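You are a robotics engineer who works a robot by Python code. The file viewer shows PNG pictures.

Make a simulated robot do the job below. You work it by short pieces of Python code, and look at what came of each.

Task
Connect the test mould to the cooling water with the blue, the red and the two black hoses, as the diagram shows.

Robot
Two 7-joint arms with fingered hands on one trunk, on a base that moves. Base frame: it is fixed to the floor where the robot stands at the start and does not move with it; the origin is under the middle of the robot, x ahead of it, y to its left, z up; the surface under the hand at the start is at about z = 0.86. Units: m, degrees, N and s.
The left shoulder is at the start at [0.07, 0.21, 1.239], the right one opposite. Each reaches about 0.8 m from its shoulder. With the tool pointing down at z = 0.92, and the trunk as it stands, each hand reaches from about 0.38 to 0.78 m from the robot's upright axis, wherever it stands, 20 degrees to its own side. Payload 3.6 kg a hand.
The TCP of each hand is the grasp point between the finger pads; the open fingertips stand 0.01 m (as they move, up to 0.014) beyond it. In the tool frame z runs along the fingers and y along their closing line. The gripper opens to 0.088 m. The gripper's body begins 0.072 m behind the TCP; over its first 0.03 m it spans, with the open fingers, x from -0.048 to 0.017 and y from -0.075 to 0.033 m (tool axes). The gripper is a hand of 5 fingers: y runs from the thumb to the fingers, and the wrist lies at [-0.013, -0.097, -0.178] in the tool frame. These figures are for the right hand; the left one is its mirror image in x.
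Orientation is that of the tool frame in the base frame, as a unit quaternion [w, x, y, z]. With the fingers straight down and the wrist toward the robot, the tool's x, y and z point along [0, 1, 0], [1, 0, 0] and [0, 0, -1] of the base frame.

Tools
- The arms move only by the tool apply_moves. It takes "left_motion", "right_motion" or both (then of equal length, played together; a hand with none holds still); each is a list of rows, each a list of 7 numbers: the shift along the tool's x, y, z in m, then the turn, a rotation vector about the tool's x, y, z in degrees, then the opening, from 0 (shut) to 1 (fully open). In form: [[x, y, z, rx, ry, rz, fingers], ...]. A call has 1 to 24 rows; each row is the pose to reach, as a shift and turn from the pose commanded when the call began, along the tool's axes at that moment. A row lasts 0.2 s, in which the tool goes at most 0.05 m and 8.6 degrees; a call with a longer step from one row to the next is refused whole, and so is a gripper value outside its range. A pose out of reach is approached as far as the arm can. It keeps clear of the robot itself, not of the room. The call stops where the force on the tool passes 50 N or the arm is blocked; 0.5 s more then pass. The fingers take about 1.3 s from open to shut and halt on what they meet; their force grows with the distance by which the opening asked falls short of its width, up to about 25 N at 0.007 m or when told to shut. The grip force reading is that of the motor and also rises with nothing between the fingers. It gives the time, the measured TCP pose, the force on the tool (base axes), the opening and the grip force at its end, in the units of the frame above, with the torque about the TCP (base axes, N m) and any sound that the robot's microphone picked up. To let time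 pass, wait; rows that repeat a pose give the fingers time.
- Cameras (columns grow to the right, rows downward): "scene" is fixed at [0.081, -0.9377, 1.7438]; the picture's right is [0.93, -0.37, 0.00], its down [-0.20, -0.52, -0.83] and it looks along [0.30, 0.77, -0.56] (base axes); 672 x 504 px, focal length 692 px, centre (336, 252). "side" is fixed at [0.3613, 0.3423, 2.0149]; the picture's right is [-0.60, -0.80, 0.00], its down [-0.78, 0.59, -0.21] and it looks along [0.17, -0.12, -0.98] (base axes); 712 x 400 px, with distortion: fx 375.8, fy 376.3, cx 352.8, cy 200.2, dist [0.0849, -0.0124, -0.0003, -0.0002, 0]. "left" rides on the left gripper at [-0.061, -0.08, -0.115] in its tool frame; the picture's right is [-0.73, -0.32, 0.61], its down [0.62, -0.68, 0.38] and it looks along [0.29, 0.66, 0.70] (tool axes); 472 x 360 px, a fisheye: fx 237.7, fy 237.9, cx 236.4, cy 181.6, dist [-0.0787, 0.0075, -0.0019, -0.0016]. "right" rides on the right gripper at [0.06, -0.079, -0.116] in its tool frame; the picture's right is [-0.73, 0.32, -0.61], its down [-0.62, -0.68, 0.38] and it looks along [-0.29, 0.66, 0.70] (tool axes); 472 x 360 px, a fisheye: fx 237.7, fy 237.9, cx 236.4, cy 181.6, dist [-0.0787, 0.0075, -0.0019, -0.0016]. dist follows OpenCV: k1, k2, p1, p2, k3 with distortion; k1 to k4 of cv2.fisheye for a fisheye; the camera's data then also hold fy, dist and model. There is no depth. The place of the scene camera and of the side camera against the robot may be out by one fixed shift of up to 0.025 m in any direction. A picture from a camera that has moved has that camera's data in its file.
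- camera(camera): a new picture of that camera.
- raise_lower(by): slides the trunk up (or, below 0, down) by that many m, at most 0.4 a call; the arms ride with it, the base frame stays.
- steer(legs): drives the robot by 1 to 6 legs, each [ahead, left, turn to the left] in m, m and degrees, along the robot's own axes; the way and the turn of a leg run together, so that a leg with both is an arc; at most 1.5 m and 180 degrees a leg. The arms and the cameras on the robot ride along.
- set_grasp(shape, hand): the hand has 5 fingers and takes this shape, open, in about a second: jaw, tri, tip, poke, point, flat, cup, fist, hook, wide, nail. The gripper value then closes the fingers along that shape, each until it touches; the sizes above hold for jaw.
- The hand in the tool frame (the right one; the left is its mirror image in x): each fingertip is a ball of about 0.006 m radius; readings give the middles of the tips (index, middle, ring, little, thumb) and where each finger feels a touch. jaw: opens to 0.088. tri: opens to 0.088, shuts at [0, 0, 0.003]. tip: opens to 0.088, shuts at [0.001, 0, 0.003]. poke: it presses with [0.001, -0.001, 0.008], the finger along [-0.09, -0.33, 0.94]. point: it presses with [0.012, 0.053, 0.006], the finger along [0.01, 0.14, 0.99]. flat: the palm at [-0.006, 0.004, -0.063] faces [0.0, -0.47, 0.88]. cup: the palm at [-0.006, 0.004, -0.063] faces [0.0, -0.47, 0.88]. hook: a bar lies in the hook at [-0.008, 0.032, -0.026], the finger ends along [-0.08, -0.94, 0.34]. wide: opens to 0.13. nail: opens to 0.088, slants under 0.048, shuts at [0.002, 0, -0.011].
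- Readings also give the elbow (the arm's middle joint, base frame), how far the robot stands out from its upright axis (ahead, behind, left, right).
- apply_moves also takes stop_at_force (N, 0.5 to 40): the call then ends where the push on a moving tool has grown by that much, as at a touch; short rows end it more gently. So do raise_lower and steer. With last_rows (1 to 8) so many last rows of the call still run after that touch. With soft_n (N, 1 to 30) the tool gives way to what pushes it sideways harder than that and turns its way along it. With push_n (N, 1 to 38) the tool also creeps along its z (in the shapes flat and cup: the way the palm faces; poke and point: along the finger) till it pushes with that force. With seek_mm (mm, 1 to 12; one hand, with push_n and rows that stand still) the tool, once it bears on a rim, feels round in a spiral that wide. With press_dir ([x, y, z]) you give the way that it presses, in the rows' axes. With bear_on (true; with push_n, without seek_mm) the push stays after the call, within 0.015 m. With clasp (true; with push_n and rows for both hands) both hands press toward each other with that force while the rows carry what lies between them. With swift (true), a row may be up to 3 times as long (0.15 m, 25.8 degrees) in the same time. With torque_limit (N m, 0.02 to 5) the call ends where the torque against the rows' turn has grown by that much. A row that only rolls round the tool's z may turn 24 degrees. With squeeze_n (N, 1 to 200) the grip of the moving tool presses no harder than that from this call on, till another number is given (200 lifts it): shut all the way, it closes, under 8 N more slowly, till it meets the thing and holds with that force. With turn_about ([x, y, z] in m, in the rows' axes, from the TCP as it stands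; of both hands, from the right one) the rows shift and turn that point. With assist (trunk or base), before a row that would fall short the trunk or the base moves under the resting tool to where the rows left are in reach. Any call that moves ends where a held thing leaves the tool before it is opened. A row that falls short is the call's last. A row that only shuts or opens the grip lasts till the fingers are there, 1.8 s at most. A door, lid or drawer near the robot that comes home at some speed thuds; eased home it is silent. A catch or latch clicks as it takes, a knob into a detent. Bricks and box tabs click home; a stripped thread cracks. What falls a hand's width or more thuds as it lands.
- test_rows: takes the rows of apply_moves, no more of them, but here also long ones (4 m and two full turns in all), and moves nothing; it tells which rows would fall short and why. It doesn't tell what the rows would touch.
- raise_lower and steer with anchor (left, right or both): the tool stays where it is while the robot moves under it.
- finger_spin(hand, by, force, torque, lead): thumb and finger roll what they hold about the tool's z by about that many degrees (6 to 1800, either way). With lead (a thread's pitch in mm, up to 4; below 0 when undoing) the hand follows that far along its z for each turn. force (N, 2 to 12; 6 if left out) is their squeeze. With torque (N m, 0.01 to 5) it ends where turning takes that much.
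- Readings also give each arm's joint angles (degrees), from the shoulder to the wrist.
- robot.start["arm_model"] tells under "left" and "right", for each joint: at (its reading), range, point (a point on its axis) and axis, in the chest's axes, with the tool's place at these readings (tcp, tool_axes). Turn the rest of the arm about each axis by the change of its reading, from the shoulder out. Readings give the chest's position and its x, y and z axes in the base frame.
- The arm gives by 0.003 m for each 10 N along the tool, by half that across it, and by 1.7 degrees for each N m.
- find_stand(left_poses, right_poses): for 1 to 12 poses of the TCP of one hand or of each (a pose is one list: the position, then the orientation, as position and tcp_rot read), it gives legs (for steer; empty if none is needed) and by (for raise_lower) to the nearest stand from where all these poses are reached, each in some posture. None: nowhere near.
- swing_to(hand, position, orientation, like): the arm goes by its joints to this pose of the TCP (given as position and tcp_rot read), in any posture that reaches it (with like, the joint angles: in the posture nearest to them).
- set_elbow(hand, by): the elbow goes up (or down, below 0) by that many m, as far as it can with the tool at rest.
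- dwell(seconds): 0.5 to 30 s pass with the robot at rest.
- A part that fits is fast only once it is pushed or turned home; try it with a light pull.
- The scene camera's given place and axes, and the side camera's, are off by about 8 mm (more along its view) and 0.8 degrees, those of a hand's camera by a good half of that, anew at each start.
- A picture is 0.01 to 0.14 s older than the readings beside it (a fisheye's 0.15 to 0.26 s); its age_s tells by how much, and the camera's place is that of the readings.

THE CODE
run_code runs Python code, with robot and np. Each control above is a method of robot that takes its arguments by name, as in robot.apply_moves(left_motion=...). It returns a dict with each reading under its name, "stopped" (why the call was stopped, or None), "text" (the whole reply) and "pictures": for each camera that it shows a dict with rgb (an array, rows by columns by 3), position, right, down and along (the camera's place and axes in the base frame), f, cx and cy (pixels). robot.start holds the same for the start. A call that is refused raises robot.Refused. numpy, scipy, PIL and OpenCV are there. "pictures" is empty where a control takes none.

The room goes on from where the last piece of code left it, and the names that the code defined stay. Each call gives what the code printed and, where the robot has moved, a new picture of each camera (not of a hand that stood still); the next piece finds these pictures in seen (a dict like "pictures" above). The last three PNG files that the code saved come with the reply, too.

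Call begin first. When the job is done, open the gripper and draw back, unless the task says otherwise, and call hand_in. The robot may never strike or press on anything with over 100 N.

Request:
begin()

```text
The code runs in /workdir/runs/start0.
t: 0.0
left_position: [0.4396, 0.3142, 1.2317]
left_tcp_rot: [0.0, 0.707, 0.707, -0.002]
left_force: [-0.6, 0.5, 0.1]
left_ft_torque: [0.02, 0.01, -0.01]
left_grip_width: 0.0876
left_grip_force: 0.1
left_shape: jaw
left_fingertips: [[-0.0048, 0.0499, 0.0022], [0.009, 0.0493, 0.0032], [0.0227, 0.0504, -0.0001], [0.0356, 0.0485, -0.0156], [-0.0002, -0.0498, 0.0014]]
left_joint angles: [0.9, 114.9, 20.8, 122.5, 98.2, -64.6, 42.8]
left_elbow: [0.0938, 0.4853, 1.3796]
right_position: [0.5747, -0.074, 1.182]
right_tcp_rot: [0.0, 0.707, 0.707, -0.001]
right_force: [0.3, -0.5, 0.7]
right_ft_torque: [0.0, 0.01, -0.01]
right_grip_width: 0.0877
right_grip_force: 0.2
right_shape: jaw
right_fingertips: [[0.0054, 0.0492, 0.0018], [-0.0087, 0.0503, 0.0024], [-0.0237, 0.0495, 0.0], [-0.0361, 0.0476, -0.0154], [-0.0004, -0.0499, 0.0008]]
right_joint angles: [135.6, 21.3, -129.3, 97.1, -85.4, 53.3, -108.5]
right_elbow: [0.2883, -0.3019, 1.4361]
trunk travel left (down, up): [-0.775, 0.165]
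robot x, y, heading: [-0.0008, -0.0001, 0.3]
stands out: [0.638, 0.267, 0.563, 0.373]
chest position: [0.0027, 0.0006, 1.2402]
chest axes: [[1.0, 0.0, -0.0023], [0.0, 1.0, -0.001], [0.0023, 0.001, 1.0]]
at 0 s; pictures: scene, right, left, side
```

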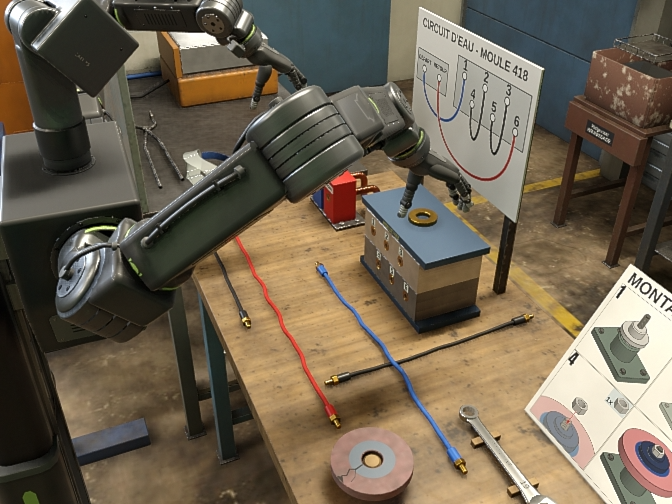

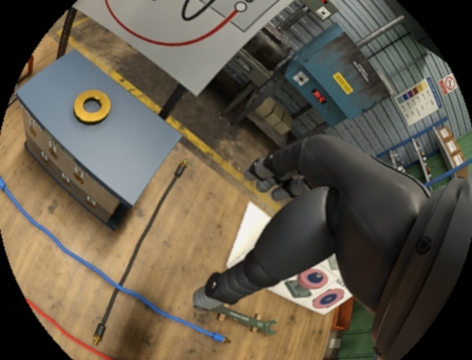

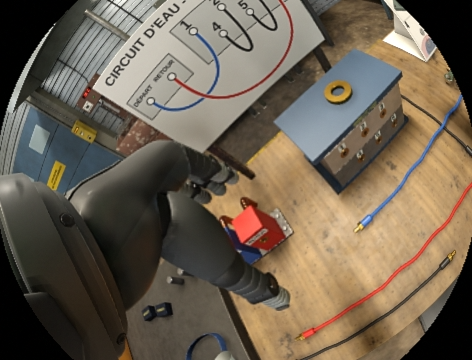

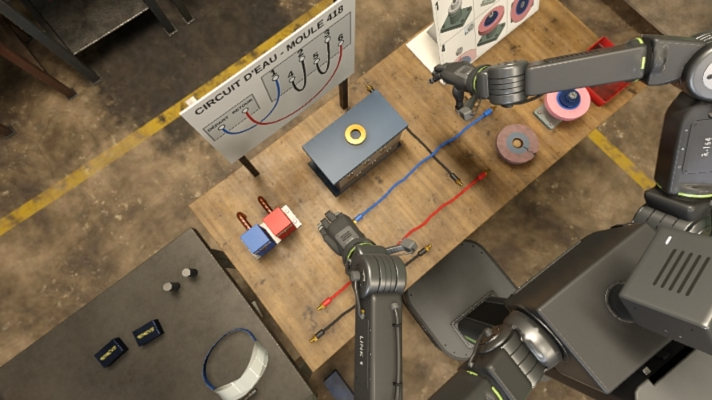

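```python
import numpy as np, cv2
from PIL import Image
print(robot.start.keys())
P=robot.start['pictures']
for k,v in P.items():
    print(k,{a:(b if a!='rgb' else b.shape) for a,b in v.items()})
def save(img,name,box=None,s=3):
    im=Image.fromarray(img)
    if box: im=im.crop(box)
    im=im.resize((int(im.width*s),int(im.height*s)),Image.LANCZOS)
    im.save(name)
save(P['scene']['rgb'],'a.png',(400,0,560,230),5)
save(P['scene']['rgb'],'b.png',(190,160,560,490),3.5)
save(P['side']['rgb'],'c.png',(170,0,560,360),3.5)
print(robot.start['arm_model'])
```

```text
dict_keys(['stopped', 'text', 't', 'left_position', 'left_tcp_rot', 'left_force', 'left_ft_torque', 'left_grip_width', 'left_grip_force', 'left_shape', 'left_fingertips', 'left_joint angles', 'left_elbow', 'right_position', 'right_tcp_rot', 'right_force', 'right_ft_torque', 'right_grip_width', 'right_grip_force', 'right_shape', 'right_fingertips', 'right_joint angles', 'right_elbow', 'trunk travel left (down, up)', 'robot x, y, heading', 'stands out', 'chest position', 'chest axes', 'pictures', 'arm_model'])
scene {'position': array([ 0.081 , -0.9377,  1.7438]), 'right': array([ 0.9304, -0.3666,  0.    ]), 'down': array([-0.2049, -0.5199, -0.8293]), 'along': array([ 0.3041,  0.7716, -0.5588]), 'f': 692.4, 'cx': 336.0, 'cy': 252.0, 'age_s': 0.078, 'rgb': (504, 672, 3)}
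right {'position': array([ 0.4946, -0.015 ,  1.2983]), 'right': array([ 0.3234, -0.7251,  0.6081]), 'down': array([-0.6818, -0.6241, -0.3815]), 'along': array([ 0.6562, -0.2912, -0.6962]), 'f': 237.7, 'cx': 236.4, 'cy': 181.6, 'fy': 237.9, 'dist': array([-0.0787,  0.0075, -0.0019, -0.0016]), 'model': 'fisheye', 'age_s': 0.182, 'rgb': (360, 472, 3)}
left {'position': array([0.3592, 0.2537, 1.3478]), 'right': array([-0.3235, -0.7257, -0.6073]), 'down': array([-0.6814,  0.624 , -0.3826]), 'along': array([ 0.6565,  0.29  , -0.6963]), 'f': 237.7, 'cx': 236.4, 'cy': 181.6, 'fy': 237.9, 'dist': array([-0.0787,  0.0075, -0.0019, -0.0016]), 'model': 'fisheye', 'age_s': 0.161, 'rgb': (360, 472, 3)}
side {'position': array([0.3613, 0.3423, 2.0149]), 'right': array([-0.6001, -0.7999,  0.    ]), 'down': array([-0.7826,  0.5872, -0.2067]), 'along': array([ 0.1653, -0.124 , -0.9784]), 'f': 375.8, 'cx': 352.8, 'cy': 200.2, 'fy': 376.3, 'dist': array([ 0.0849, -0.0124, -0.0003, -0.0002,  0.    ]), 'model': 'radial', 'age_s': 0.091, 'rgb': (400, 712, 3)}
{'left': {'at': [0.87, 114.87, 20.83, 122.45, 98.23, -64.65, 42.75], 'range': [[-66.0, 170.0], [-23.0, 147.0], [-147.0, 147.0], [2.0, 144.0], [-164.0, 164.0], [-81.0, 81.0], [-172.0, 172.0]], 'point': [[0.0671, 0.1411, 0.0004], [0.0671, 0.2091, 0.0005], [0.0664, 0.2925, 0.0393], [0.0919, 0.4829, 0.1396], [0.1796, 0.4457, 0.1608], [0.3356, 0.3243, 0.1727], [0.3689, 0.3244, 0.1289]], 'axis': [[0.0, -1.0, -0.001], [0.9998, 0.0, 0.0175], [0.0073, -0.9069, -0.4213], [0.3703, 0.3938, -0.8413], [-0.7877, 0.6131, -0.0597], [-0.5402, -0.7342, -0.4113], [-0.6048, -0.0011, 0.7964]], 'slides': [False, False, False, False, False, False, False], 'tcp': [0.4332, 0.3119, -0.0048], 'tool_axes': [[-0.0005, 1.0, 0.0009], [1.0, 0.0005, 0.0038], [0.0038, 0.0009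, -1.0]]}, 'right': {'at': [135.61, 21.3, -129.35, 97.14, -85.39, 53.28, -108.51], 'range': [[-66.0, 170.0], [-23.0, 147.0], [-147.0, 147.0], [2.0, 144.0], [-164.0, 164.0], [-81.0, 81.0], [-172.0, 172.0]], 'point': [[0.0671, -0.1436, 0.0002], [0.0671, -0.2115, 0.0001], [0.1269, -0.245, 0.0615], [0.2855, -0.3021, 0.1977], [0.3592, -0.2392, 0.1861], [0.471, -0.0886, 0.1224], [0.5042, -0.0886, 0.0786]], 'axis': [[0.0, -1.0, -0.001], [0.7162, 0.0007, -0.6979], [0.6502, -0.3638, 0.6669], [-0.3932, 0.59, 0.7052], [0.5643, 0.7604, -0.3216], [-0.7552, 0.318, -0.5732], [0.6048, 0.0007, -0.7964]], 'slides': [False, False, False, False, False, False, False], 'tcp': [0.5685, -0.0759, -0.055], 'tool_axes': [[0.0001, 1.0, 0.0009], [1.0, -0.0001, 0.0037], [0.0037, 0.0009, -1.0]]}}
at 0 s; pictures: a.png, b.png, c.png
```

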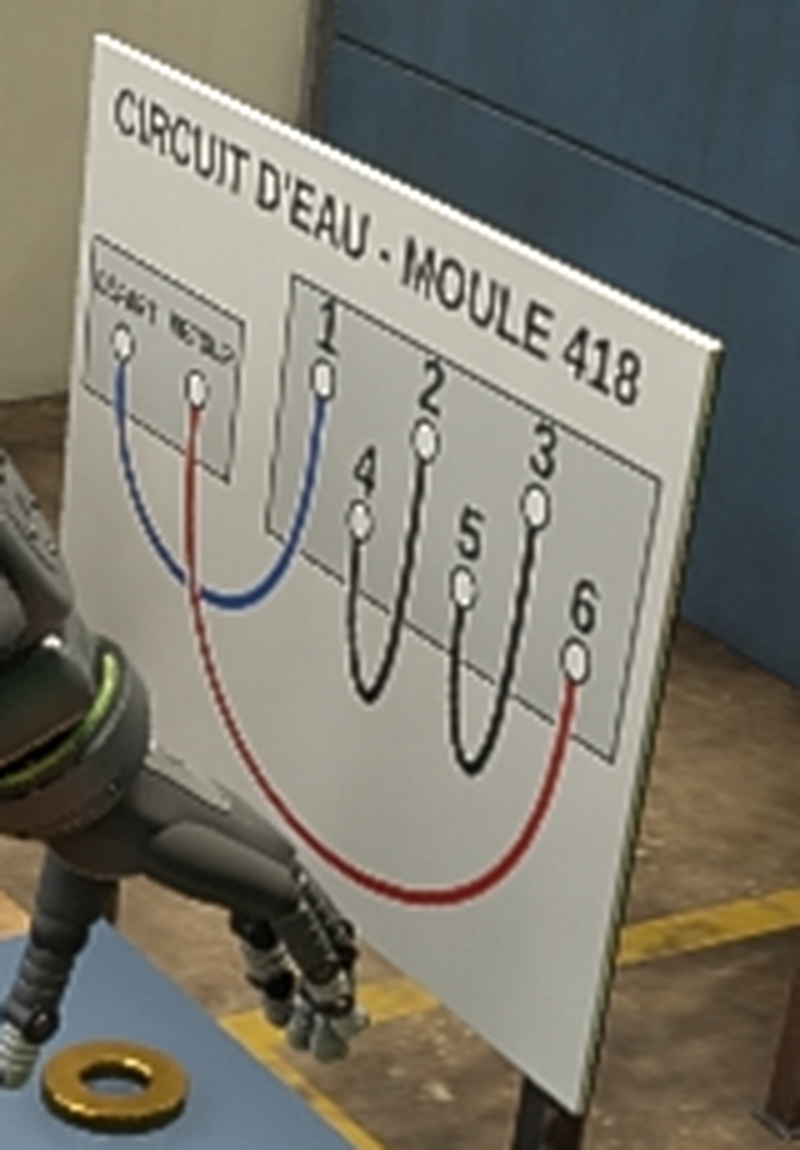

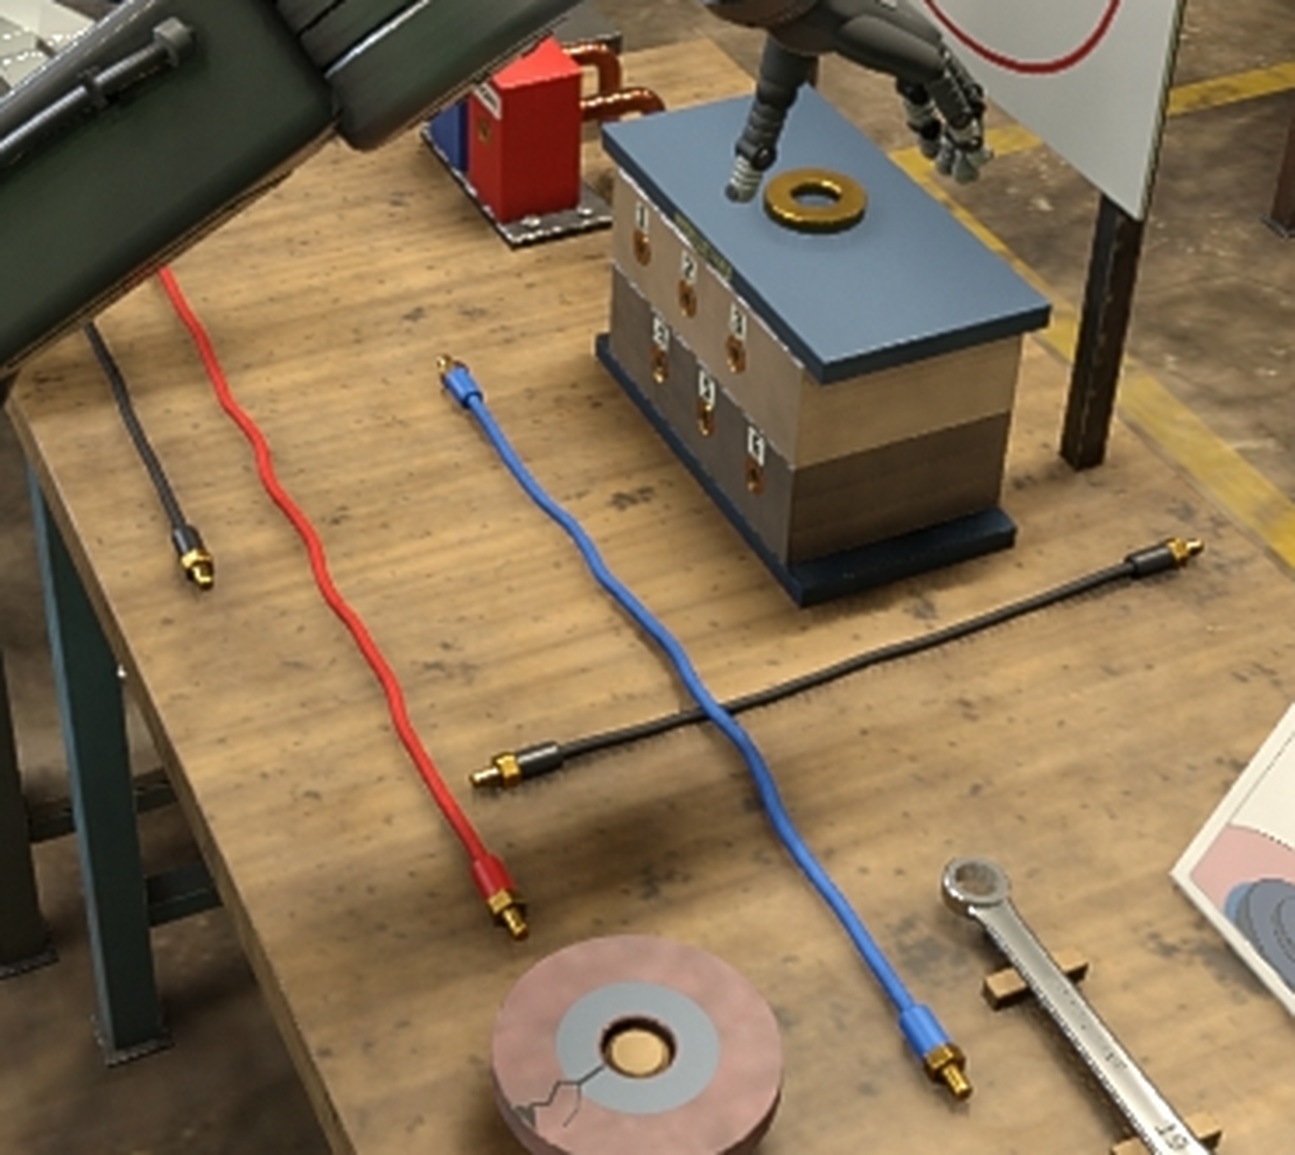

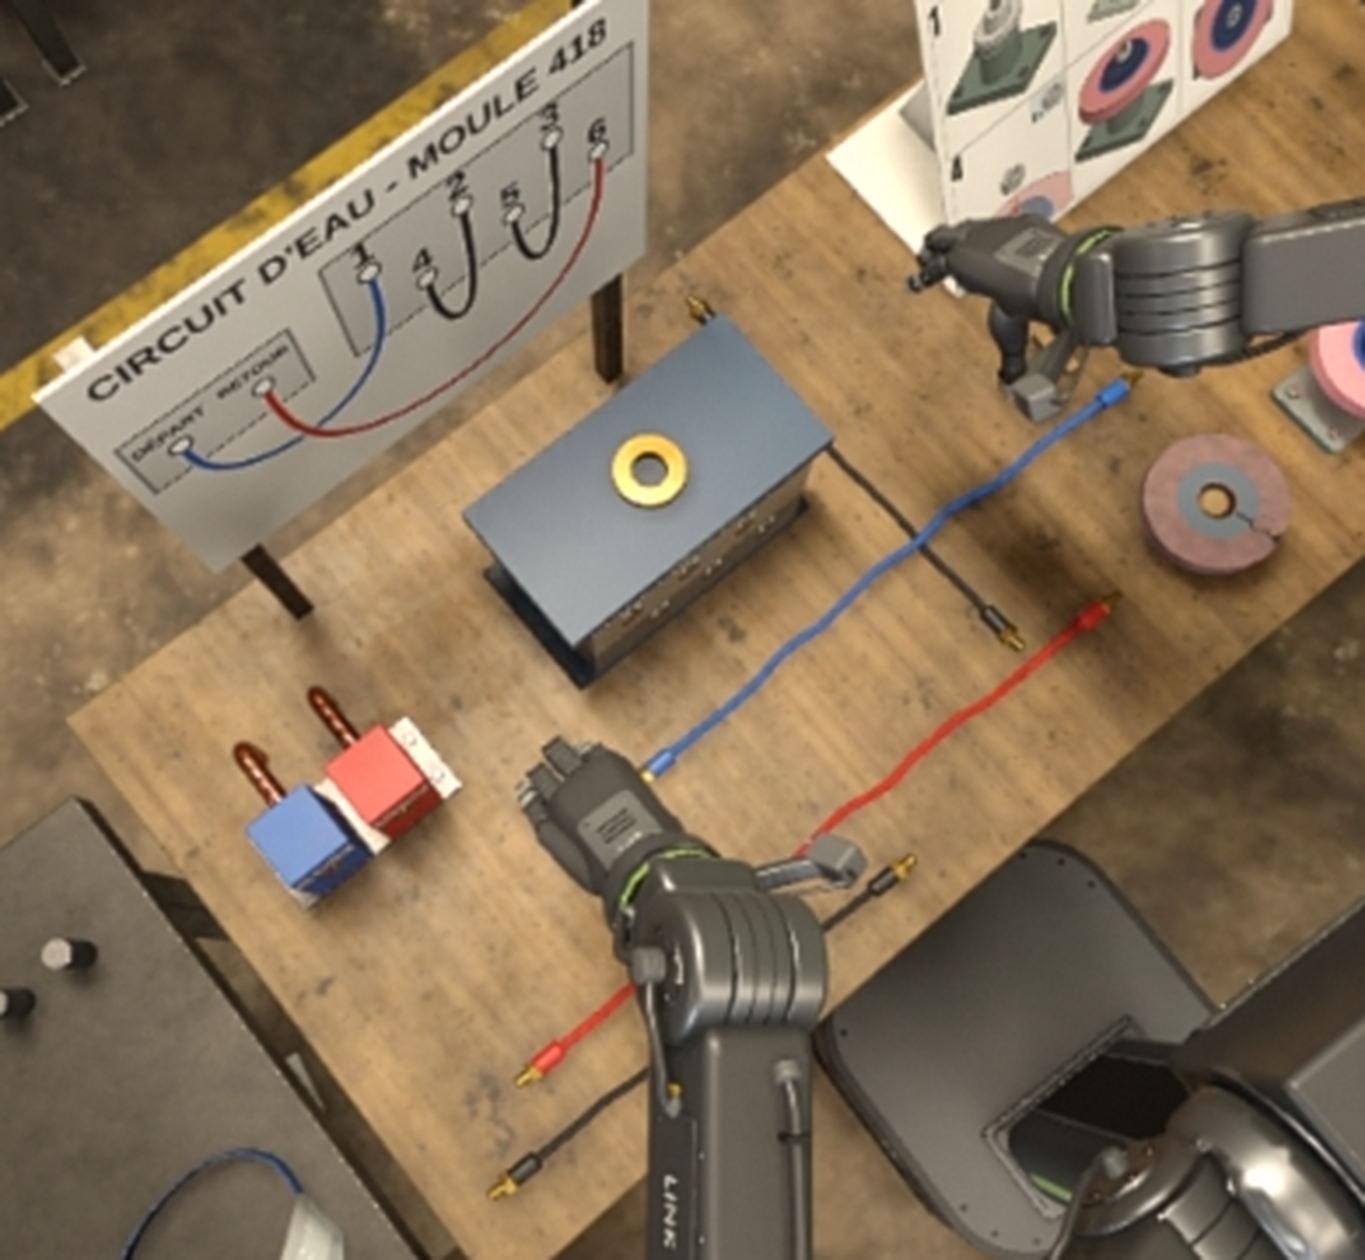

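```python
from scipy.spatial.transform import Rotation as Rot
from scipy.optimize import least_squares
np.set_printoptions(precision=4,suppress=True,linewidth=160)
def camR(c):
    R=np.array([c['right'],c['down'],c['along']],float).T
    u,s,vt=np.linalg.svd(R); return u@vt
def Kmat(c): return np.array([[c['f'],0,c['cx']],[0,c.get('fy',c['f']),c['cy']],[0,0,1.]])
def ray(c,uv):
    uv=np.array(uv,float).reshape(-1,1,2)
    m=c.get('model')
    if m=='fisheye': n=cv2.fisheye.undistortPoints(uv,Kmat(c),np.array(c['dist'],float))
    elif m=='radial': n=cv2.undistortPoints(uv,Kmat(c),np.array(c['dist'],float))
    else: n=cv2.undistortPoints(uv,Kmat(c),None)
    d=np.r_[n.ravel(),1.]; d=camR(c)@d
    return np.array(c['position'],float),d/np.linalg.norm(d)
def proj(c,p):
    p=np.atleast_2d(np.array(p,float)); q=(p-np.array(c['position']))@camR(c)
    m=c.get('model'); K=Kmat(c)
    if m=='fisheye':
        r=np.hypot(q[:,0],q[:,1]); th=np.arctan2(r,q[:,2]); k=c['dist']
        td=th*(1+k[0]*th**2+k[1]*th**4+k[2]*th**6+k[3]*th**8)
        x=q[:,0]/(r+1e-12)*td; y=q[:,1]/(r+1e-12)*td
        o=np.c_[K[0,0]*x+K[0,2],K[1,1]*y+K[1,2]]
    else:
        o=cv2.projectPoints(q,np.zeros(3),np.zeros(3),K,np.array(c['dist'],float) if m=='radial' else None)[0].reshape(-1,2)
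    return o[0] if len(o)==1 else o
def onz(c,uv,z):
    o,d=ray(c,uv); return o+d*(z-o[2])/d[2]
def onplane(c,uv,p0,n):
    o,d=ray(c,uv); return o+d*np.dot(p0-o,n)/np.dot(d,n)
def tri(obs):
    A=np.zeros((3,3));b=np.zeros(3);rs=[]
    for c,uv in obs:
        o,d=ray(c,uv);M=np.eye(3)-np.outer(d,d);A+=M;b+=M@o;rs.append((o,M))
    p=np.linalg.solve(A,b)
    return p,np.array([np.linalg.norm(M@(p-o)) for o,M in rs])
def b2(u,v): return (190+u/3.5-.5,160+v/3.5-.5)
def c2(u,v): return (170+u/3.5-.5,v/3.5-.5)
sc,sd=P['scene'],P['side']
pts={'ring':((815,197),(650,468)),'top_fl':((603,130),(578,642)),'top_fr':((825,366),(832,440)),'top_br':((1050,305),(718,315)),'top_bl':((808,85),(465,513)),
'blueR':((962,1092),(1135,376)),'redR':((518,932),(1118,598)),'blk1near':((474,782),(1020,645)),'blk1far':((1200,544),(690,300)),'blk2R':((207,585),(912,858)),'blueL':((443,358),(643,776)),'base_fl':((597,340),(582,680)),'base_fr':((800,590),(810,507))}
for k,(a,b) in pts.items():
    print(k,*tri([(sc,b2(*a)),(sd,c2(*b))]),onz(sc,b2(*a),.866),onz(sd,c2(*b),.866))
for k,b in {'redL':(518,1082),'blk2L':(490,1196),'tabBL':(68,718),'tabF1':(530,1255),'tabF2':(1360,560),'tabL':(430,1230)}.items(): print(k,onz(sd,c2(*b),.866))
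save(P['left']['rgb'],'a.png',None,3)
save(P['right']['rgb'],'b.png',None,3)
```

```text
ring [0.6742 0.0992 1.0341] [0. 0.] [0.8147 0.3448 0.866 ] [0.7278 0.0576 0.866 ]
top_fl [0.5973 0.2273 1.026 ] [0.0011 0.0011] [0.7139 0.4873 0.866 ] [0.6343 0.2091 0.866 ]
top_fr [ 0.6104 -0.0353  1.0205] [0.0009 0.0009] [0.7247 0.1575 0.866 ] [ 0.6481 -0.0936  0.866 ]
top_br [ 0.7511 -0.0281  1.02  ] [0.0005 0.0005] [0.8945 0.1656 0.866 ] [ 0.8108 -0.0852  0.866 ]
top_bl [0.7379 0.2357 1.0238] [0.0028 0.0028] [0.8861 0.4939 0.866 ] [0.7946 0.2198 0.866 ]
blueR [ 0.5268 -0.3575  0.8588] [0.0023 0.0023] [ 0.5207 -0.3621  0.866 ] [ 0.5279 -0.3542  0.866 ]
redR [ 0.3742 -0.2035  0.8642] [0.0011 0.0011] [ 0.3725 -0.2049  0.866 ] [ 0.3752 -0.2029  0.866 ]
blk1near [ 0.3912 -0.1049  0.8659] [0.003 0.003] [ 0.3882 -0.1047  0.866 ] [ 0.3941 -0.1057  0.866 ]
blk1far [ 0.8424 -0.0755  0.8621] [0.0019 0.0019] [ 0.8413 -0.079   0.866 ] [ 0.8388 -0.0733  0.866 ]
blk2R [0.3041 0.0921 0.8674] [0.0005 0.0005] [0.3039 0.0939 0.866 ] [0.3045 0.0917 0.866 ]
blueL [0.4986 0.237  0.8788] [0.0015 0.0015] [0.5032 0.2544 0.866 ] [0.5017 0.2354 0.866 ]
base_fl [0.6004 0.2283 0.8727] [0.0021 0.0021] [0.6021 0.2371 0.866 ] [0.6039 0.227  0.866 ]
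base_fr [ 0.608  -0.0356  0.8701] [0.0002 0.0002] [ 0.6102 -0.0314  0.866 ] [ 0.6091 -0.0371  0.866 ]
redL [0.3584 0.4735 0.866 ]
blk2L [0.3002 0.5431 0.866 ]
tabBL [0.8461 0.6074 0.866 ]
tabF1 [0.2444 0.5428 0.866 ]
tabF2 [ 0.2745 -0.3937  0.866 ]
tabL [0.3087 0.5965 0.866 ]
at 0 s; pictures: a.png, b.png
```

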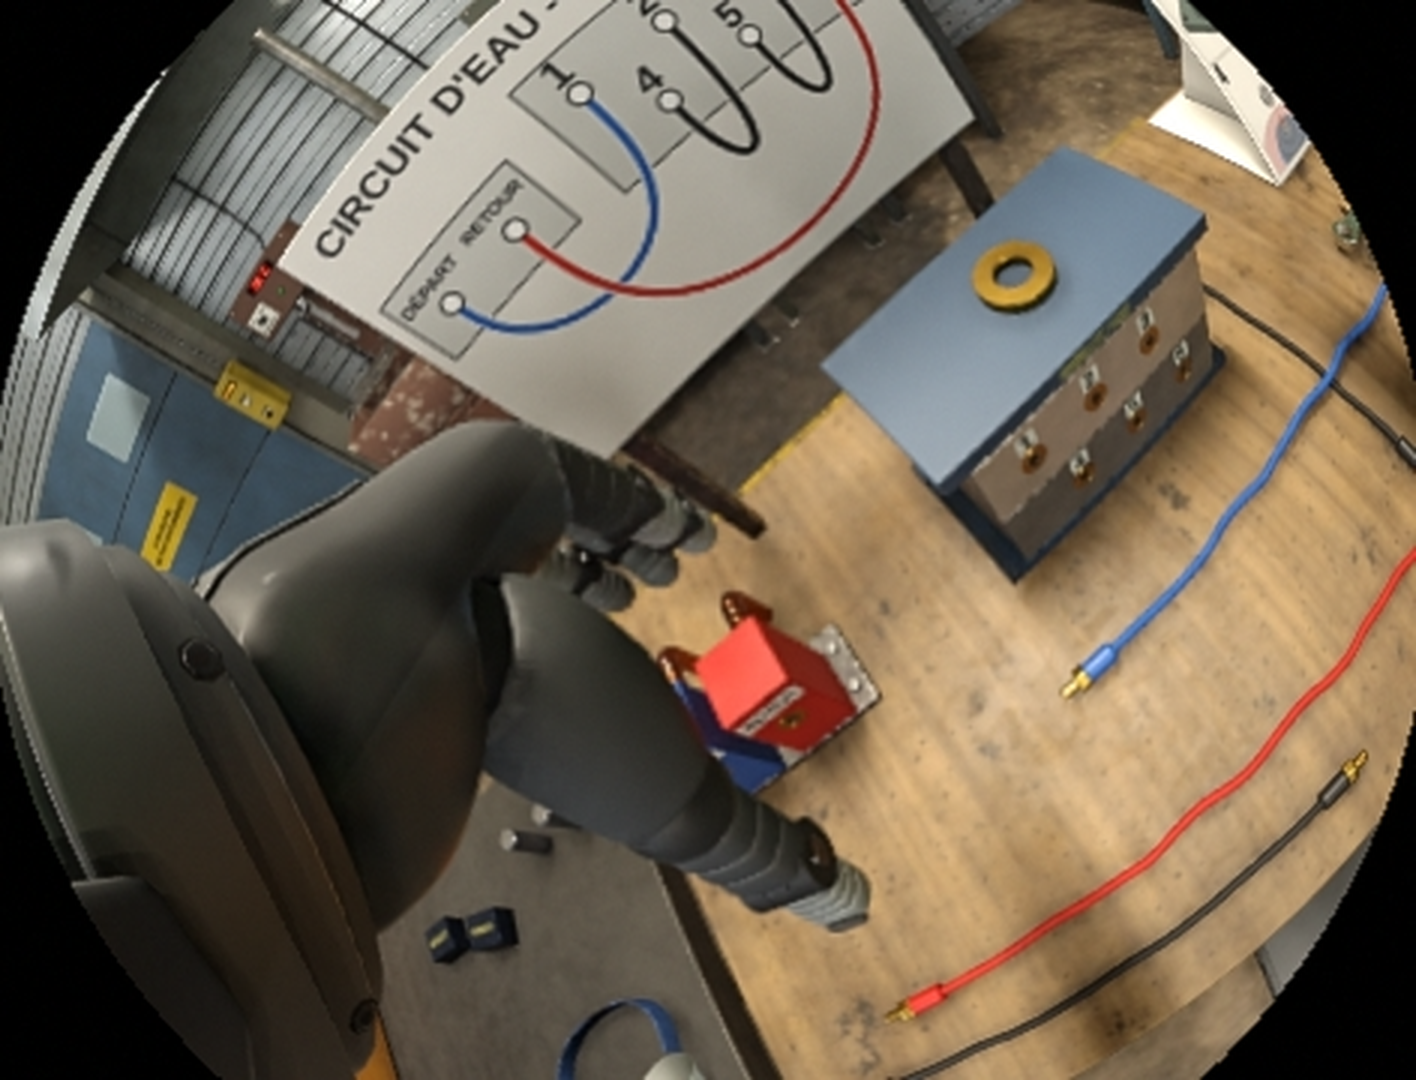

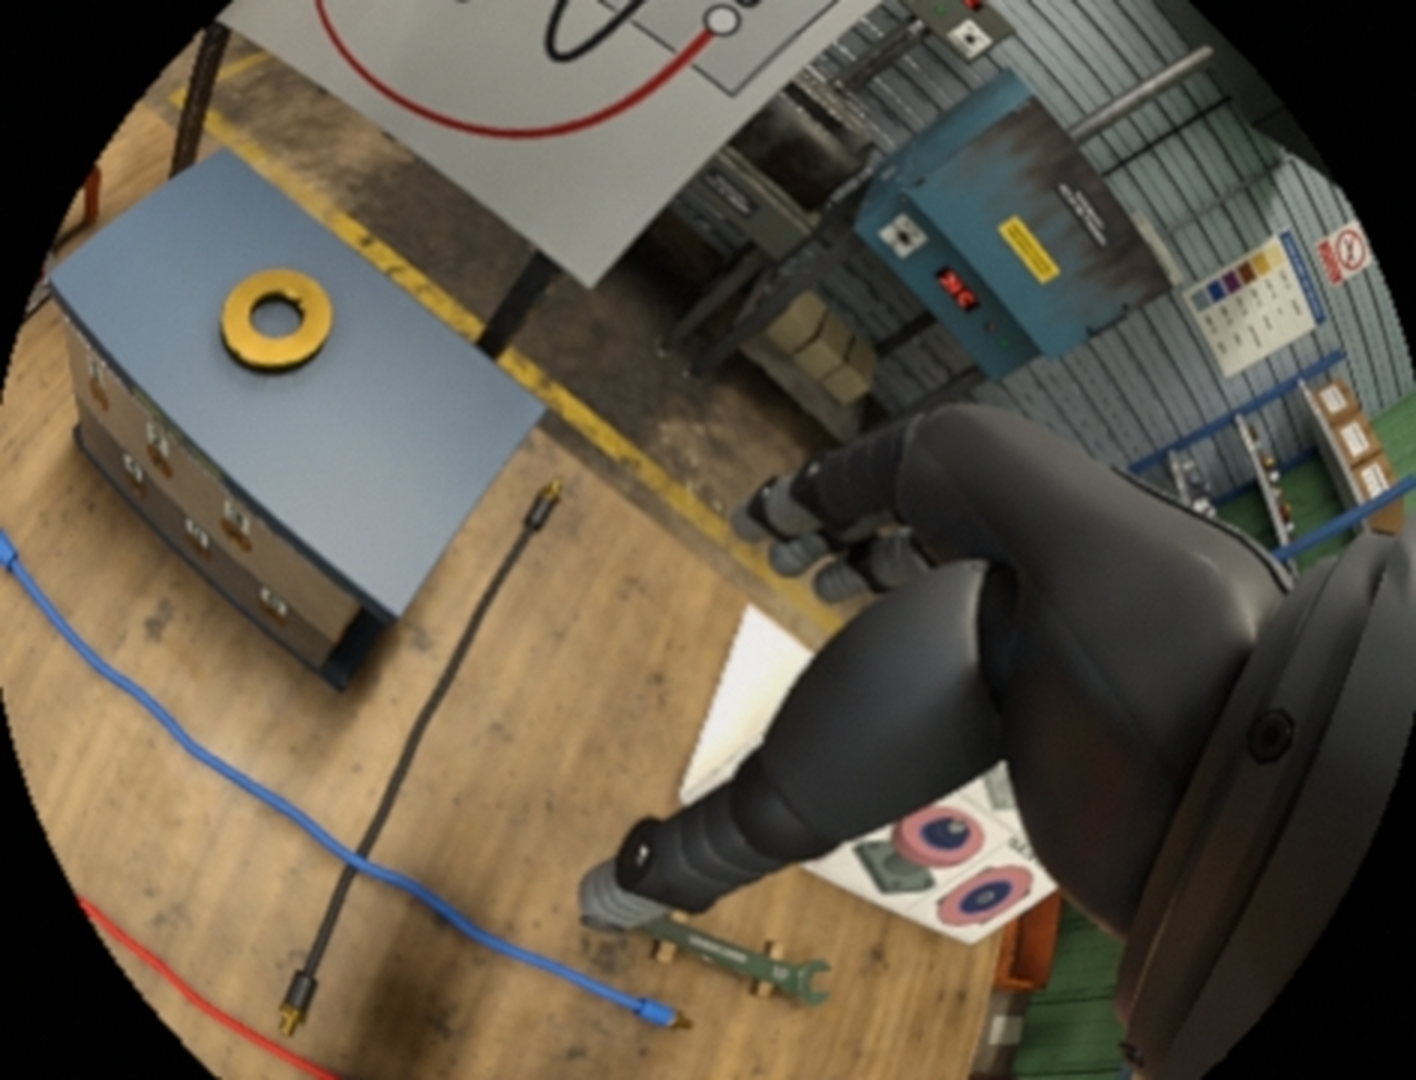

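```python
import time
S={'r':robot.start}
G={'left':1.0,'right':1.0}
def q2R(q): return Rot.from_quat([q[1],q[2],q[3],q[0]]).as_matrix()
def R2q(R):
    q=Rot.from_matrix(R).as_quat(); return [float(q[3]),float(q[0]),float(q[1]),float(q[2])]
def upd(r):
    if 'left_position' in r: S['r']=r
    return r
def pose(h,r=None):
    r=r or S['r']; return np.array(r[h+'_position'],float),q2R(r[h+'_tcp_rot'])
def rv(v): return Rot.from_rotvec(np.radians(np.array(v,float))).as_matrix()
def Rz(a): return rv([0,0,a])
def Ry(a): return rv([0,a,0])
def Rx(a): return rv([a,0,0])
R0=np.array([[0,1,0],[1,0,0],[0,0,-1.]]).T
def interp(p0,Ra,p1,Rb,dl=0.04,da=8,n=None):
    w=Rot.from_matrix(Ra.T@Rb).as_rotvec()
    if n is None: n=max(1,int(np.ceil(max(np.linalg.norm(p1-p0)/dl,np.degrees(np.linalg.norm(w))/da))))
    return [(p0+(p1-p0)*i/n,Ra@Rot.from_rotvec(w*i/n).as_matrix()) for i in range(1,n+1)]
def torows(h,poses,g=None):
    p0,Ra=pose(h); g=G[h] if g is None else g
    return [[float(x) for x in np.r_[Ra.T@(p-p0),np.degrees(Rot.from_matrix(Ra.T@R).as_rotvec()),g]] for p,R in poses]
def brief(h,r=None):
    r=r or S['r']
    print(h,'t',r['t'],'p',np.array(r[h+'_position']),'F',r[h+'_force'],'T',r[h+'_ft_torque'],'w',r[h+'_grip_width'],'gf',r[h+'_grip_force'],'J',r[h+'_joint angles'],'stop:',r.get('stopped'))
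def path(h,wps,dl=0.04,da=8):
    p,R=pose(h); out=[]
    for p1,R1 in wps:
        p1=np.array(p1,float); R1=R if R1 is None else R1
        out+=interp(p,R,p1,R1,dl,da); p,R=p1,R1
    return out
def go(h,wps,g=None,dl=0.04,da=8,quiet=False,**kw):
    ps=path(h,wps,dl,da)
    if g is not None: G[h]=g
    r=None
    while ps:
        ch,ps=ps[:24],ps[24:]
        r=upd(robot.apply_moves(**{h+'_motion':torows(h,ch)},**kw))
        if r['stopped']: break
    p,R=pose(h); pt=np.array(wps[-1][0]); Rt=wps[-1][1]
    e=np.linalg.norm(p-pt); ea=0 if Rt is None else np.degrees(Rot.from_matrix(R.T@Rt).magnitude())
    if not quiet or r['stopped'] or e>0.004 or ea>2: brief(h); print('   err %.4f %.2f'%(e,ea))
    return r
def test(h,wps):
    r=robot.test_rows(**{h+'_motion':torows(h,[(np.array(p,float),R) for p,R in wps])}); print(r['text']); return r
def grip(h,g,n=1,**kw):
    G[h]=g
    r=upd(robot.apply_moves(**{h+'_motion':[[0,0,0,0,0,0,g]]*n},**kw)); return r
def cam(n):
    r=robot.camera(camera=n); return r['pictures'][n]
for sh in ['tri','tip','nail']:
    r=upd(robot.set_grasp(shape=sh,hand='right')); print(sh,r['right_fingertips'])
    r=grip('right',0.16,2); print(r['right_grip_width'],r['right_fingertips'])
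print(r['text'])
r=upd(robot.set_grasp(shape='tri',hand='right'));r=grip('right',0.16,2)
```

```text
tri [[0.0072, 0.0497, 0.0024], [-0.0068, 0.0499, 0.0032], [-0.021, -0.006, -0.042], [-0.0316, -0.008, -0.0472], [-0.0004, -0.0499, 0.0008]]
0.0137 [[0.0072, 0.0128, 0.0023], [-0.0076, 0.0133, 0.0033], [-0.0201, -0.0056, -0.0465], [-0.031, -0.0061, -0.0518], [-0.0003, -0.0138, 0.0027]]
tip [[0.0012, 0.0486, 0.0023], [-0.0073, -0.0025, -0.0383], [-0.0201, -0.0056, -0.0465], [-0.031, -0.0061, -0.0518], [0.0, -0.049, 0.0014]]
0.0118 [[-0.0002, 0.0122, 0.0037], [-0.0081, -0.0036, -0.0404], [-0.0206, -0.0058, -0.0462], [-0.0296, -0.0055, -0.0522], [-0.0012, -0.0134, 0.0033]]
nail [[-0.0003, 0.0494, 0.0016], [-0.0081, -0.0036, -0.0404], [-0.0206, -0.0058, -0.0462], [-0.0296, -0.0055, -0.0522], [-0.0009, -0.0491, 0.0015]]
0.0162 [[0.0013, 0.0143, -0.0111], [-0.0068, -0.0035, -0.0395], [-0.0206, -0.0058, -0.0462], [-0.031, -0.0074, -0.0522], [0.0013, -0.0138, -0.0121]]
t: 9.7
left_position: [0.4393, 0.3139, 1.2318]
left_tcp_rot: [0.0, 0.707, 0.707, -0.002]
left_force: [0.0, 0.2, 0.8]
left_mean force: [-0.01, 0.13, -0.16]
left_ft_torque: [-0.03, -0.04, 0.02]
left_grip_width: 0.0876
left_grip_force: 0.2
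left_shape: jaw
left_fingertips: [[-0.0048, 0.0499, 0.0022], [0.009, 0.0493, 0.0032], [0.0227, 0.0504, -0.0001], [0.0356, 0.0485, -0.0156], [-0.0002, -0.0498, 0.0014]]
left_joint angles: [0.9, 114.9, 20.9, 122.5, 98.4, -64.7, 42.8]
left_elbow: [0.0938, 0.4853, 1.3796]
right_position: [0.5733, -0.0746, 1.1825]
right_tcp_rot: [0.0, 0.707, 0.707, -0.001]
right_force: [0.3, -0.3, 0.6]
right_mean force: [-0.08, -0.06, 0.06]
right_ft_torque: [0.02, 0.03, 0.0]
right_grip_width: 0.0162
right_grip_force: 0.0
right_shape: nail
right_fingertips: [[0.0013, 0.0143, -0.0111], [-0.0068, -0.0035, -0.0395], [-0.0206, -0.0058, -0.0462], [-0.031, -0.0074, -0.0522], [0.0013, -0.0138, -0.0121]]
right_joint angles: [135.8, 21.6, -129.4, 97.4, -85.3, 53.4, -108.7]
right_elbow: [0.2864, -0.2997, 1.4359]
right joints allow a turn about the tool's z of: [60.0, -40.0]
trunk travel left (down, up): [-0.775, 0.165]
robot x, y, heading: [-0.0008, -0.0001, 0.3]
stands out: [0.622, 0.267, 0.563, 0.375]
chest position: [0.0027, 0.0006, 1.2402]
chest axes: [[1.0, 0.0, -0.0023], [0.0, 1.0, -0.001], [0.0023, 0.001, 1.0]]
at 12 s; pictures: scene, right, side
```

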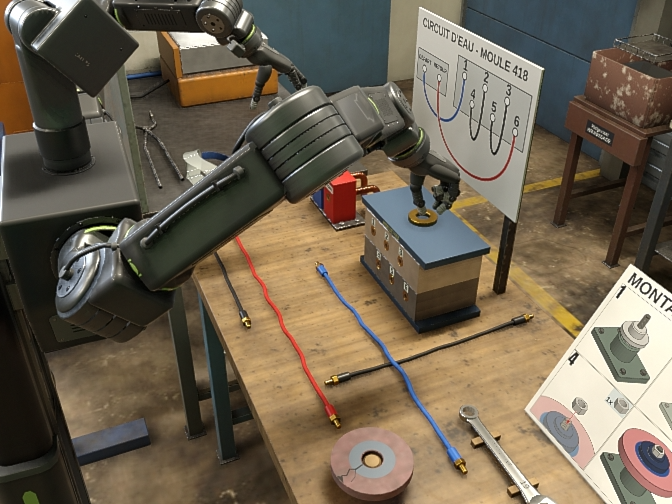

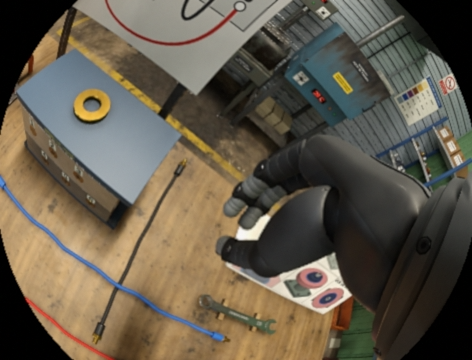

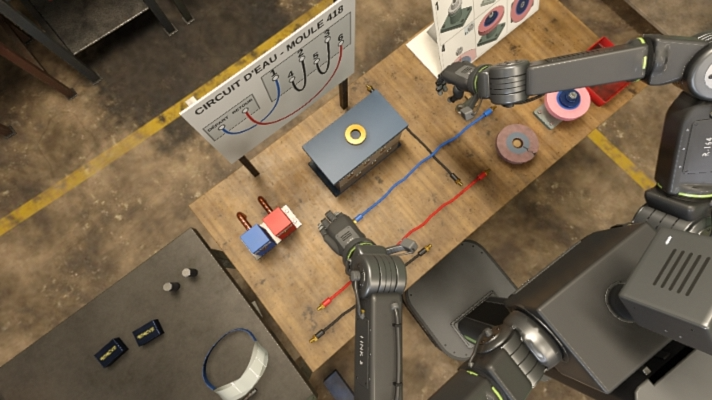

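```python
AM=robot.start['arm_model']
def chest(r=None):
    r=r or S['r']; A=np.array(r['chest axes'],float).T
    u,s,vt=np.linalg.svd(A); return np.array(r['chest position'],float),u@vt
_AM={h:dict(at=np.array(AM[h]['at']),rng=np.array(AM[h]['range']),pt=np.array(AM[h]['point']),ax=np.array(AM[h]['axis'])/np.linalg.norm(AM[h]['axis'],axis=1)[:,None],tcp=np.array(AM[h]['tcp']),Rt=np.array(AM[h]['tool_axes']).T) for h in AM}
def rod(a,t):
    K=np.array([[0,-a[2],a[1]],[a[2],0,-a[0]],[-a[1],a[0],0]]); return np.eye(3)+np.sin(t)*K+(1-np.cos(t))*K@K
def fk(h,q,ch=None,full=False):
    m=_AM[h]; c,C=ch or chest(); R=C.copy(); t=c.copy(); pts=[];axs=[]
    for i in range(7):
        pts.append(R@m['pt'][i]+t); axs.append(R@m['ax'][i])
        Ri=rod(m['ax'][i],np.radians(q[i]-m['at'][i])); t=t+R@(m['pt'][i]-Ri@m['pt'][i]); R=R@Ri
    if full: return R@m['tcp']+t,R@m['Rt'],np.array(pts),np.array(axs)
    return R@m['tcp']+t,R@m['Rt']
def ik(h,p,R,q0,ch=None,it=80,center=0.0):
    m=_AM[h]; q=np.array(q0,float); lo,hi=m['rng'].T
    for k in range(it):
        pp,RR,pts,axs=fk(h,q,ch,True)
        e=np.r_[p-pp,0.3*Rot.from_matrix(R@RR.T).as_rotvec()]
        J=np.vstack([np.cross(axs,pp-pts).T,0.3*axs.T])
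        Ji=J.T@np.linalg.inv(J@J.T+1e-4*np.eye(6))
        dq=Ji@e
        if center and k<it-12:
            g=np.exp(-(q-lo)/12)-np.exp(-(hi-q)/12)
            dq+=(np.eye(7)-Ji@J)@(g*center)
        dq=np.degrees(dq); dq*=min(1,15/(np.abs(dq).max()+1e-9)); q=np.clip(q+dq,lo,hi)
        if not center and np.linalg.norm(e)<2e-4: break
    return q,np.linalg.norm(e),np.minimum(q-lo,hi-q).min()
def iks(h,p,R,ch=None,n=14,seed=0):
    rs=np.random.RandomState(seed); m=_AM[h]; out=[]
    for i in range(n):
        q0=m['rng'][:,0]+rs.rand(7)*(m['rng'][:,1]-m['rng'][:,0])
        q,e,mg=ik(h,np.array(p),R,q0,ch,70,0.5)
        if e<1e-3 and not any(np.abs(q-o[1]).max()<20 for o in out): out.append((mg,q,fk(h,q,ch,True)[2][3]))
    return sorted(out,key=lambda o:-o[0])
def Rplug(h,yaw=0,roll=0,tilt=0,pitch=0):
    # plug heading yaw (deg from +x, CCW); roll>0 brings the wrist over the plug; tilt>0 leans the hand back from the tip
    s=1 if h=='right' else -1
    B=np.array([[s,0,0],[0,-s,0],[0,0,-1.]]).T
    return Rz(yaw)@Ry(-pitch)@Rx(s*roll)@Ry(-tilt)@B
print(fk('right',S['r']['right_joint angles'])[0],pose('right')[0])
for h in ['right','left']:
    R=Rplug(h,0,35,10); s=1 if h=='right' else -1
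    print(h,'wrist',R@[-0.013*s,-0.097,-0.178],'cam',R@[0.06*s,-0.079,-0.116])
    for p in [(0.58,0.0,0.92),(0.58,0.18,0.975),(0.58,0.45,0.93)]:
        for roll in (0,35):
            print(' ',p,roll)
            for mg,q,el in iks(h,p,Rplug(h,0,roll,10))[:3]: print('     ',round(mg),q.round(),el.round(2))
```

```text
[ 0.5701 -0.0772  1.1845] [ 0.5732 -0.0746  1.1825]
right wrist [-0.0437 -0.0198  0.1974] cam [ 0.0389 -0.0068  0.1474]
  (0.58, 0.0, 0.92) 0
  (0.58, 0.0, 0.92) 35
      20 [  93.    8. -120.   72.  -86.   61.  -21.] [ 0.38 -0.23  1.24]
      13 [  94.    8. -121.   72.   95.  -61.  159.] [ 0.38 -0.23  1.25]
  (0.58, 0.18, 0.975) 0
  (0.58, 0.18, 0.975) 35
  (0.58, 0.45, 0.93) 0
  (0.58, 0.45, 0.93) 35
left wrist [-0.0437  0.0198  0.1974] cam [0.0389 0.0068 0.1474]
  (0.58, 0.0, 0.92) 0
  (0.58, 0.0, 0.92) 35
      20 [  93.    9. -120.   72.  -86.   61.  -21.] [0.38 0.23 1.24]
      13 [  94.    8. -121.   72.   95.  -61.  159.] [0.38 0.23 1.25]
  (0.58, 0.18, 0.975) 0
      3 [ 109.   10. -140.   81.   93.  -78.  157.] [0.37 0.25 1.32]
      3 [ 109.   11. -140.   81.  -87.   78.  -23.] [0.37 0.25 1.32]
  (0.58, 0.18, 0.975) 35
      18 [ 103.   36. -123.   88.   94.  -63.  145.] [0.33 0.37 1.28]
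      18 [ 103.   36. -122.   88.  -86.   63.  -35.] [0.33 0.37 1.28]
  (0.58, 0.45, 0.93) 0
      9 [  96.   48. -128.   76. -116.   72.  -47.] [0.29 0.42 1.25]
      9 [  96.   49. -127.   76.   63.  -72.  133.] [0.29 0.42 1.24]
      8 [  55.  -15.   59.   76.  109.   65. -132.] [0.32 0.15 1.08]
  (0.58, 0.45, 0.93) 35
      23 [  93.    4.  122.   60.   76.   58. -146.] [0.37 0.26 1.24]
      22 [  93.    4.  121.   60. -103.  -59.   34.] [0.37 0.26 1.24]
      19 [  88.   57. -112.   60.   98.  -62.   99.] [0.26 0.45 1.22]
at 12 s; pictures: none, as the robot has not moved
```

```python
def best(h,p,R,ch):
    b=(-99,None)
    for q0 in ([100,20,-120,80,-86,55,-60],[90,55,-110,70,-90,55,0],[60,20,-60,90,-100,50,-100],[100,10,-130,70,-40,60,40]):
        q,e,mg=ik(h,np.array(p,float),R,q0,ch,45,0.6)
        if e<1e-3 and mg>b[0]: b=(mg,q)
    return b
c0,C0=chest()
t0=time.time()
for dz in (-0.08,0,0.08,0.15):
    ch=(c0+[0,0,dz],C0); print('dz',dz)
    for p in [(0.35,-0.15,0.87),(0.35,0.1,0.87),(0.35,0.4,0.87),(0.5,0.1,0.87),(0.5,0.35,0.87)]:
        print('  ',p,[ (y,round(best('left',p,Rplug('left',y,0,5),ch)[0])) for y in (-180,-135,-90,-45,0,45,90)])
    for p in [(0.58,0.0,0.92),(0.58,0.12,0.92),(0.58,0.18,0.975),(0.58,0.45,0.93)]:
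        print('  ins',p,[ (ro,round(best('left',p,Rplug('left',0,ro,5),ch)[0])) for ro in (0,20,35,50,70)])
print(time.time()-t0)
```

```text
dz -0.08
   (0.35, -0.15, 0.87) [(-180, 11), (-135, 26), (-90, 5), (-45, -99), (0, -99), (45, -99), (90, -99)]
   (0.35, 0.1, 0.87) [(-180, 19), (-135, 4), (-90, -99), (-45, 6), (0, 9), (45, 7), (90, 10)]
   (0.35, 0.4, 0.87) [(-180, 9), (-135, 31), (-90, 14), (-45, 5), (0, -99), (45, -99), (90, -99)]
   (0.5, 0.1, 0.87) [(-180, 32), (-135, 20), (-90, 21), (-45, 10), (0, 4), (45, -99), (90, -99)]
   (0.5, 0.35, 0.87) [(-180, 10), (-135, 35), (-90, 34), (-45, 11), (0, 1), (45, -99), (90, -99)]
  ins (0.58, 0.0, 0.92) [(0, -99), (20, 6), (35, 15), (50, 24), (70, 34)]
  ins (0.58, 0.12, 0.92) [(0, 0), (20, 9), (35, 16), (50, 22), (70, 29)]
  ins (0.58, 0.18, 0.975) [(0, 0), (20, 7), (35, 12), (50, 17), (70, 21)]
  ins (0.58, 0.45, 0.93) [(0, 3), (20, 9), (35, 10), (50, 6), (70, -99)]
dz 0
   (0.35, -0.15, 0.87) [(-180, 9), (-135, 25), (-90, 5), (-45, -99), (0, -99), (45, -99), (90, -99)]
   (0.35, 0.1, 0.87) [(-180, 27), (-135, 13), (-90, 1), (-45, 1), (0, 6), (45, 7), (90, 12)]
   (0.35, 0.4, 0.87) [(-180, 19), (-135, 39), (-90, 23), (-45, -99), (0, -99), (45, -99), (90, -99)]
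   (0.5, 0.1, 0.87) [(-180, 36), (-135, 25), (-90, 22), (-45, 9), (0, 3), (45, -99), (90, -99)]
   (0.5, 0.35, 0.87) [(-180, 14), (-135, 45), (-90, 42), (-45, 17), (0, 5), (45, -99), (90, -99)]
  ins (0.58, 0.0, 0.92) [(0, -99), (20, 8), (35, 18), (50, 27), (70, 37)]
  ins (0.58, 0.12, 0.92) [(0, 1), (20, 12), (35, 19), (50, 26), (70, 33)]
  ins (0.58, 0.18, 0.975) [(0, 2), (20, 10), (35, 16), (50, 22), (70, 26)]
  ins (0.58, 0.45, 0.93) [(0, 8), (20, 15), (35, 16), (50, 11), (70, -99)]
dz 0.08
   (0.35, -0.15, 0.87) [(-180, 17), (-135, 29), (-90, 6), (-45, -99), (0, -99), (45, -99), (90, -99)]
   (0.35, 0.1, 0.87) [(-180, 36), (-135, 26), (-90, 7), (-45, 0), (0, 4), (45, 7), (90, 12)]
   (0.35, 0.4, 0.87) [(-180, 25), (-135, 49), (-90, 35), (-45, -99), (0, 2), (45, 4), (90, 5)]
   (0.5, 0.1, 0.87) [(-180, 37), (-135, 28), (-90, 27), (-45, 9), (0, 3), (45, -99), (90, -99)]
   (0.5, 0.35, 0.87) [(-180, 12), (-135, 50), (-90, 41), (-45, 10), (0, 9), (45, 2), (90, -99)]
  ins (0.58, 0.0, 0.92) [(0, -99), (20, 9), (35, 20), (50, 30), (70, 39)]
  ins (0.58, 0.12, 0.92) [(0, 2), (20, 14), (35, 23), (50, 30), (70, 35)]
  ins (0.58, 0.18, 0.975) [(0, 3), (20, 13), (35, 21), (50, 27), (70, 30)]
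  ins (0.58, 0.45, 0.93) [(0, 14), (20, 21), (35, 22), (50, -99), (70, -99)]
dz 0.15
   (0.35, -0.15, 0.87) [(-180, 24), (-135, 27), (-90, 7), (-45, -99), (0, -99), (45, -99), (90, -99)]
   (0.35, 0.1, 0.87) [(-180, 45), (-135, 37), (-90, 16), (-45, -99), (0, 3), (45, 6), (90, 12)]
   (0.35, 0.4, 0.87) [(-180, 27), (-135, 56), (-90, 48), (-45, -99), (0, 9), (45, 9), (90, 9)]
   (0.5, 0.1, 0.87) [(-180, 35), (-135, 25), (-90, 34), (-45, 13), (0, 4), (45, -99), (90, -99)]
   (0.5, 0.35, 0.87) [(-180, -99), (-135, 48), (-90, 40), (-45, 6), (0, 14), (45, 4), (90, -99)]
  ins (0.58, 0.0, 0.92) [(0, -99), (20, -99), (35, 22), (50, 30), (70, 34)]
  ins (0.58, 0.12, 0.92) [(0, 3), (20, 17), (35, 26), (50, 34), (70, 34)]
  ins (0.58, 0.18, 0.975) [(0, 4), (20, 16), (35, 24), (50, 31), (70, 31)]
  ins (0.58, 0.45, 0.93) [(0, 20), (20, 27), (35, -99), (50, -99), (70, -99)]
8.548325777053833
at 12 s; pictures: none, as the robot has not moved
```

```python
sc,sd=seen['scene'],seen['side']
for k,uv in {'teal leg':(228,460),'grey leg':(196,433),'bluefoot a':(150,445),'bluefoot b':(143,425),'bluefoot c':(78,465)}.items(): print(k,onz(sc,uv,0.0))
for k,uv in {'base FL':(405,294),'base FR':(470,240),'base L':(465,360),'bluefoot':(335,372)}.items(): print(k,onz(sd,uv,0.0),onz(sd,uv,0.25))
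for k,uv in {'dark c':(193,227),'dark e':(320,400),'dark l':(0,365)}.items(): print(k,onz(sd,uv,0.8),onz(sd,uv,0.86))
r=upd(robot.raise_lower(by=0.08)); brief('right')
print(r['chest position'])
test('right',[((0.42,-0.38,1.22),R0)])
for mg,q,el in iks('left',(0.42,0.3,1.2),Rplug('left',-90,0,0),n=25): print(round(mg),q.round(),el.round(2))
```

```text
teal leg [0.2912 0.514  0.    ]
grey leg [0.2212 0.6582 0.    ]
bluefoot a [0.0744 0.663  0.    ]
bluefoot b [0.0663 0.7557 0.    ]
bluefoot c [-0.1453  0.6654  0.    ]
base FL [0.1434 0.1681 0.    ] [0.1704 0.1898 0.25  ]
base FR [ 0.1552 -0.2818  0.    ] [ 0.1807 -0.2043  0.25  ]
base L [-0.2745  0.1271  0.    ] [-0.1956  0.1538  0.25  ]
bluefoot [0.0636 0.6752 0.    ] [0.1005 0.6339 0.25  ]
dark c [0.8039 0.651  0.8   ] [0.7821 0.6357 0.86  ]
dark e [0.1487 0.6212 0.8   ] [0.1592 0.6074 0.86  ]
dark l [0.7858 1.2783 0.8   ] [0.7648 1.2321 0.86  ]
right t 14.1 p [ 0.573  -0.0745  1.2605] F [-0.5, 0.2, 0.3] T [0.0, 0.02, -0.01] w 0.0127 gf 0.1 J [135.8, 21.5, -129.2, 97.4, -85.3, 53.5, -108.6] stop: None
[0.0032, 0.0016, 1.3182]
every row is in reach
right fingertips at the last pose, as now bent (base frame): [[0.433, -0.373, 1.217], [0.433, -0.387, 1.218], [0.414, -0.401, 1.267], [0.413, -0.41, 1.273], [0.406, -0.38, 1.218]]
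8 [  -0.  116.    2.  136. -103.   49. -120.] [0.1  0.49 1.45]
8 [ -0. 113.   4. 136.  77. -52.  59.] [0.1  0.49 1.44]
7 [ 117.   86. -104.  136. -108.   74. -128.] [0.12 0.51 1.33]
5 [  91.   86.  -77.  136. -109.   76. -128.] [0.12 0.51 1.33]
3 [154. -20. 143. 136. 102.  42.  71.] [0.22 0.12 1.57]
3 [ 154.  -20.  143.  136.  -78.  -42. -108.] [0.22 0.12 1.57]
at 14 s; pictures: scene, right, left, side
```

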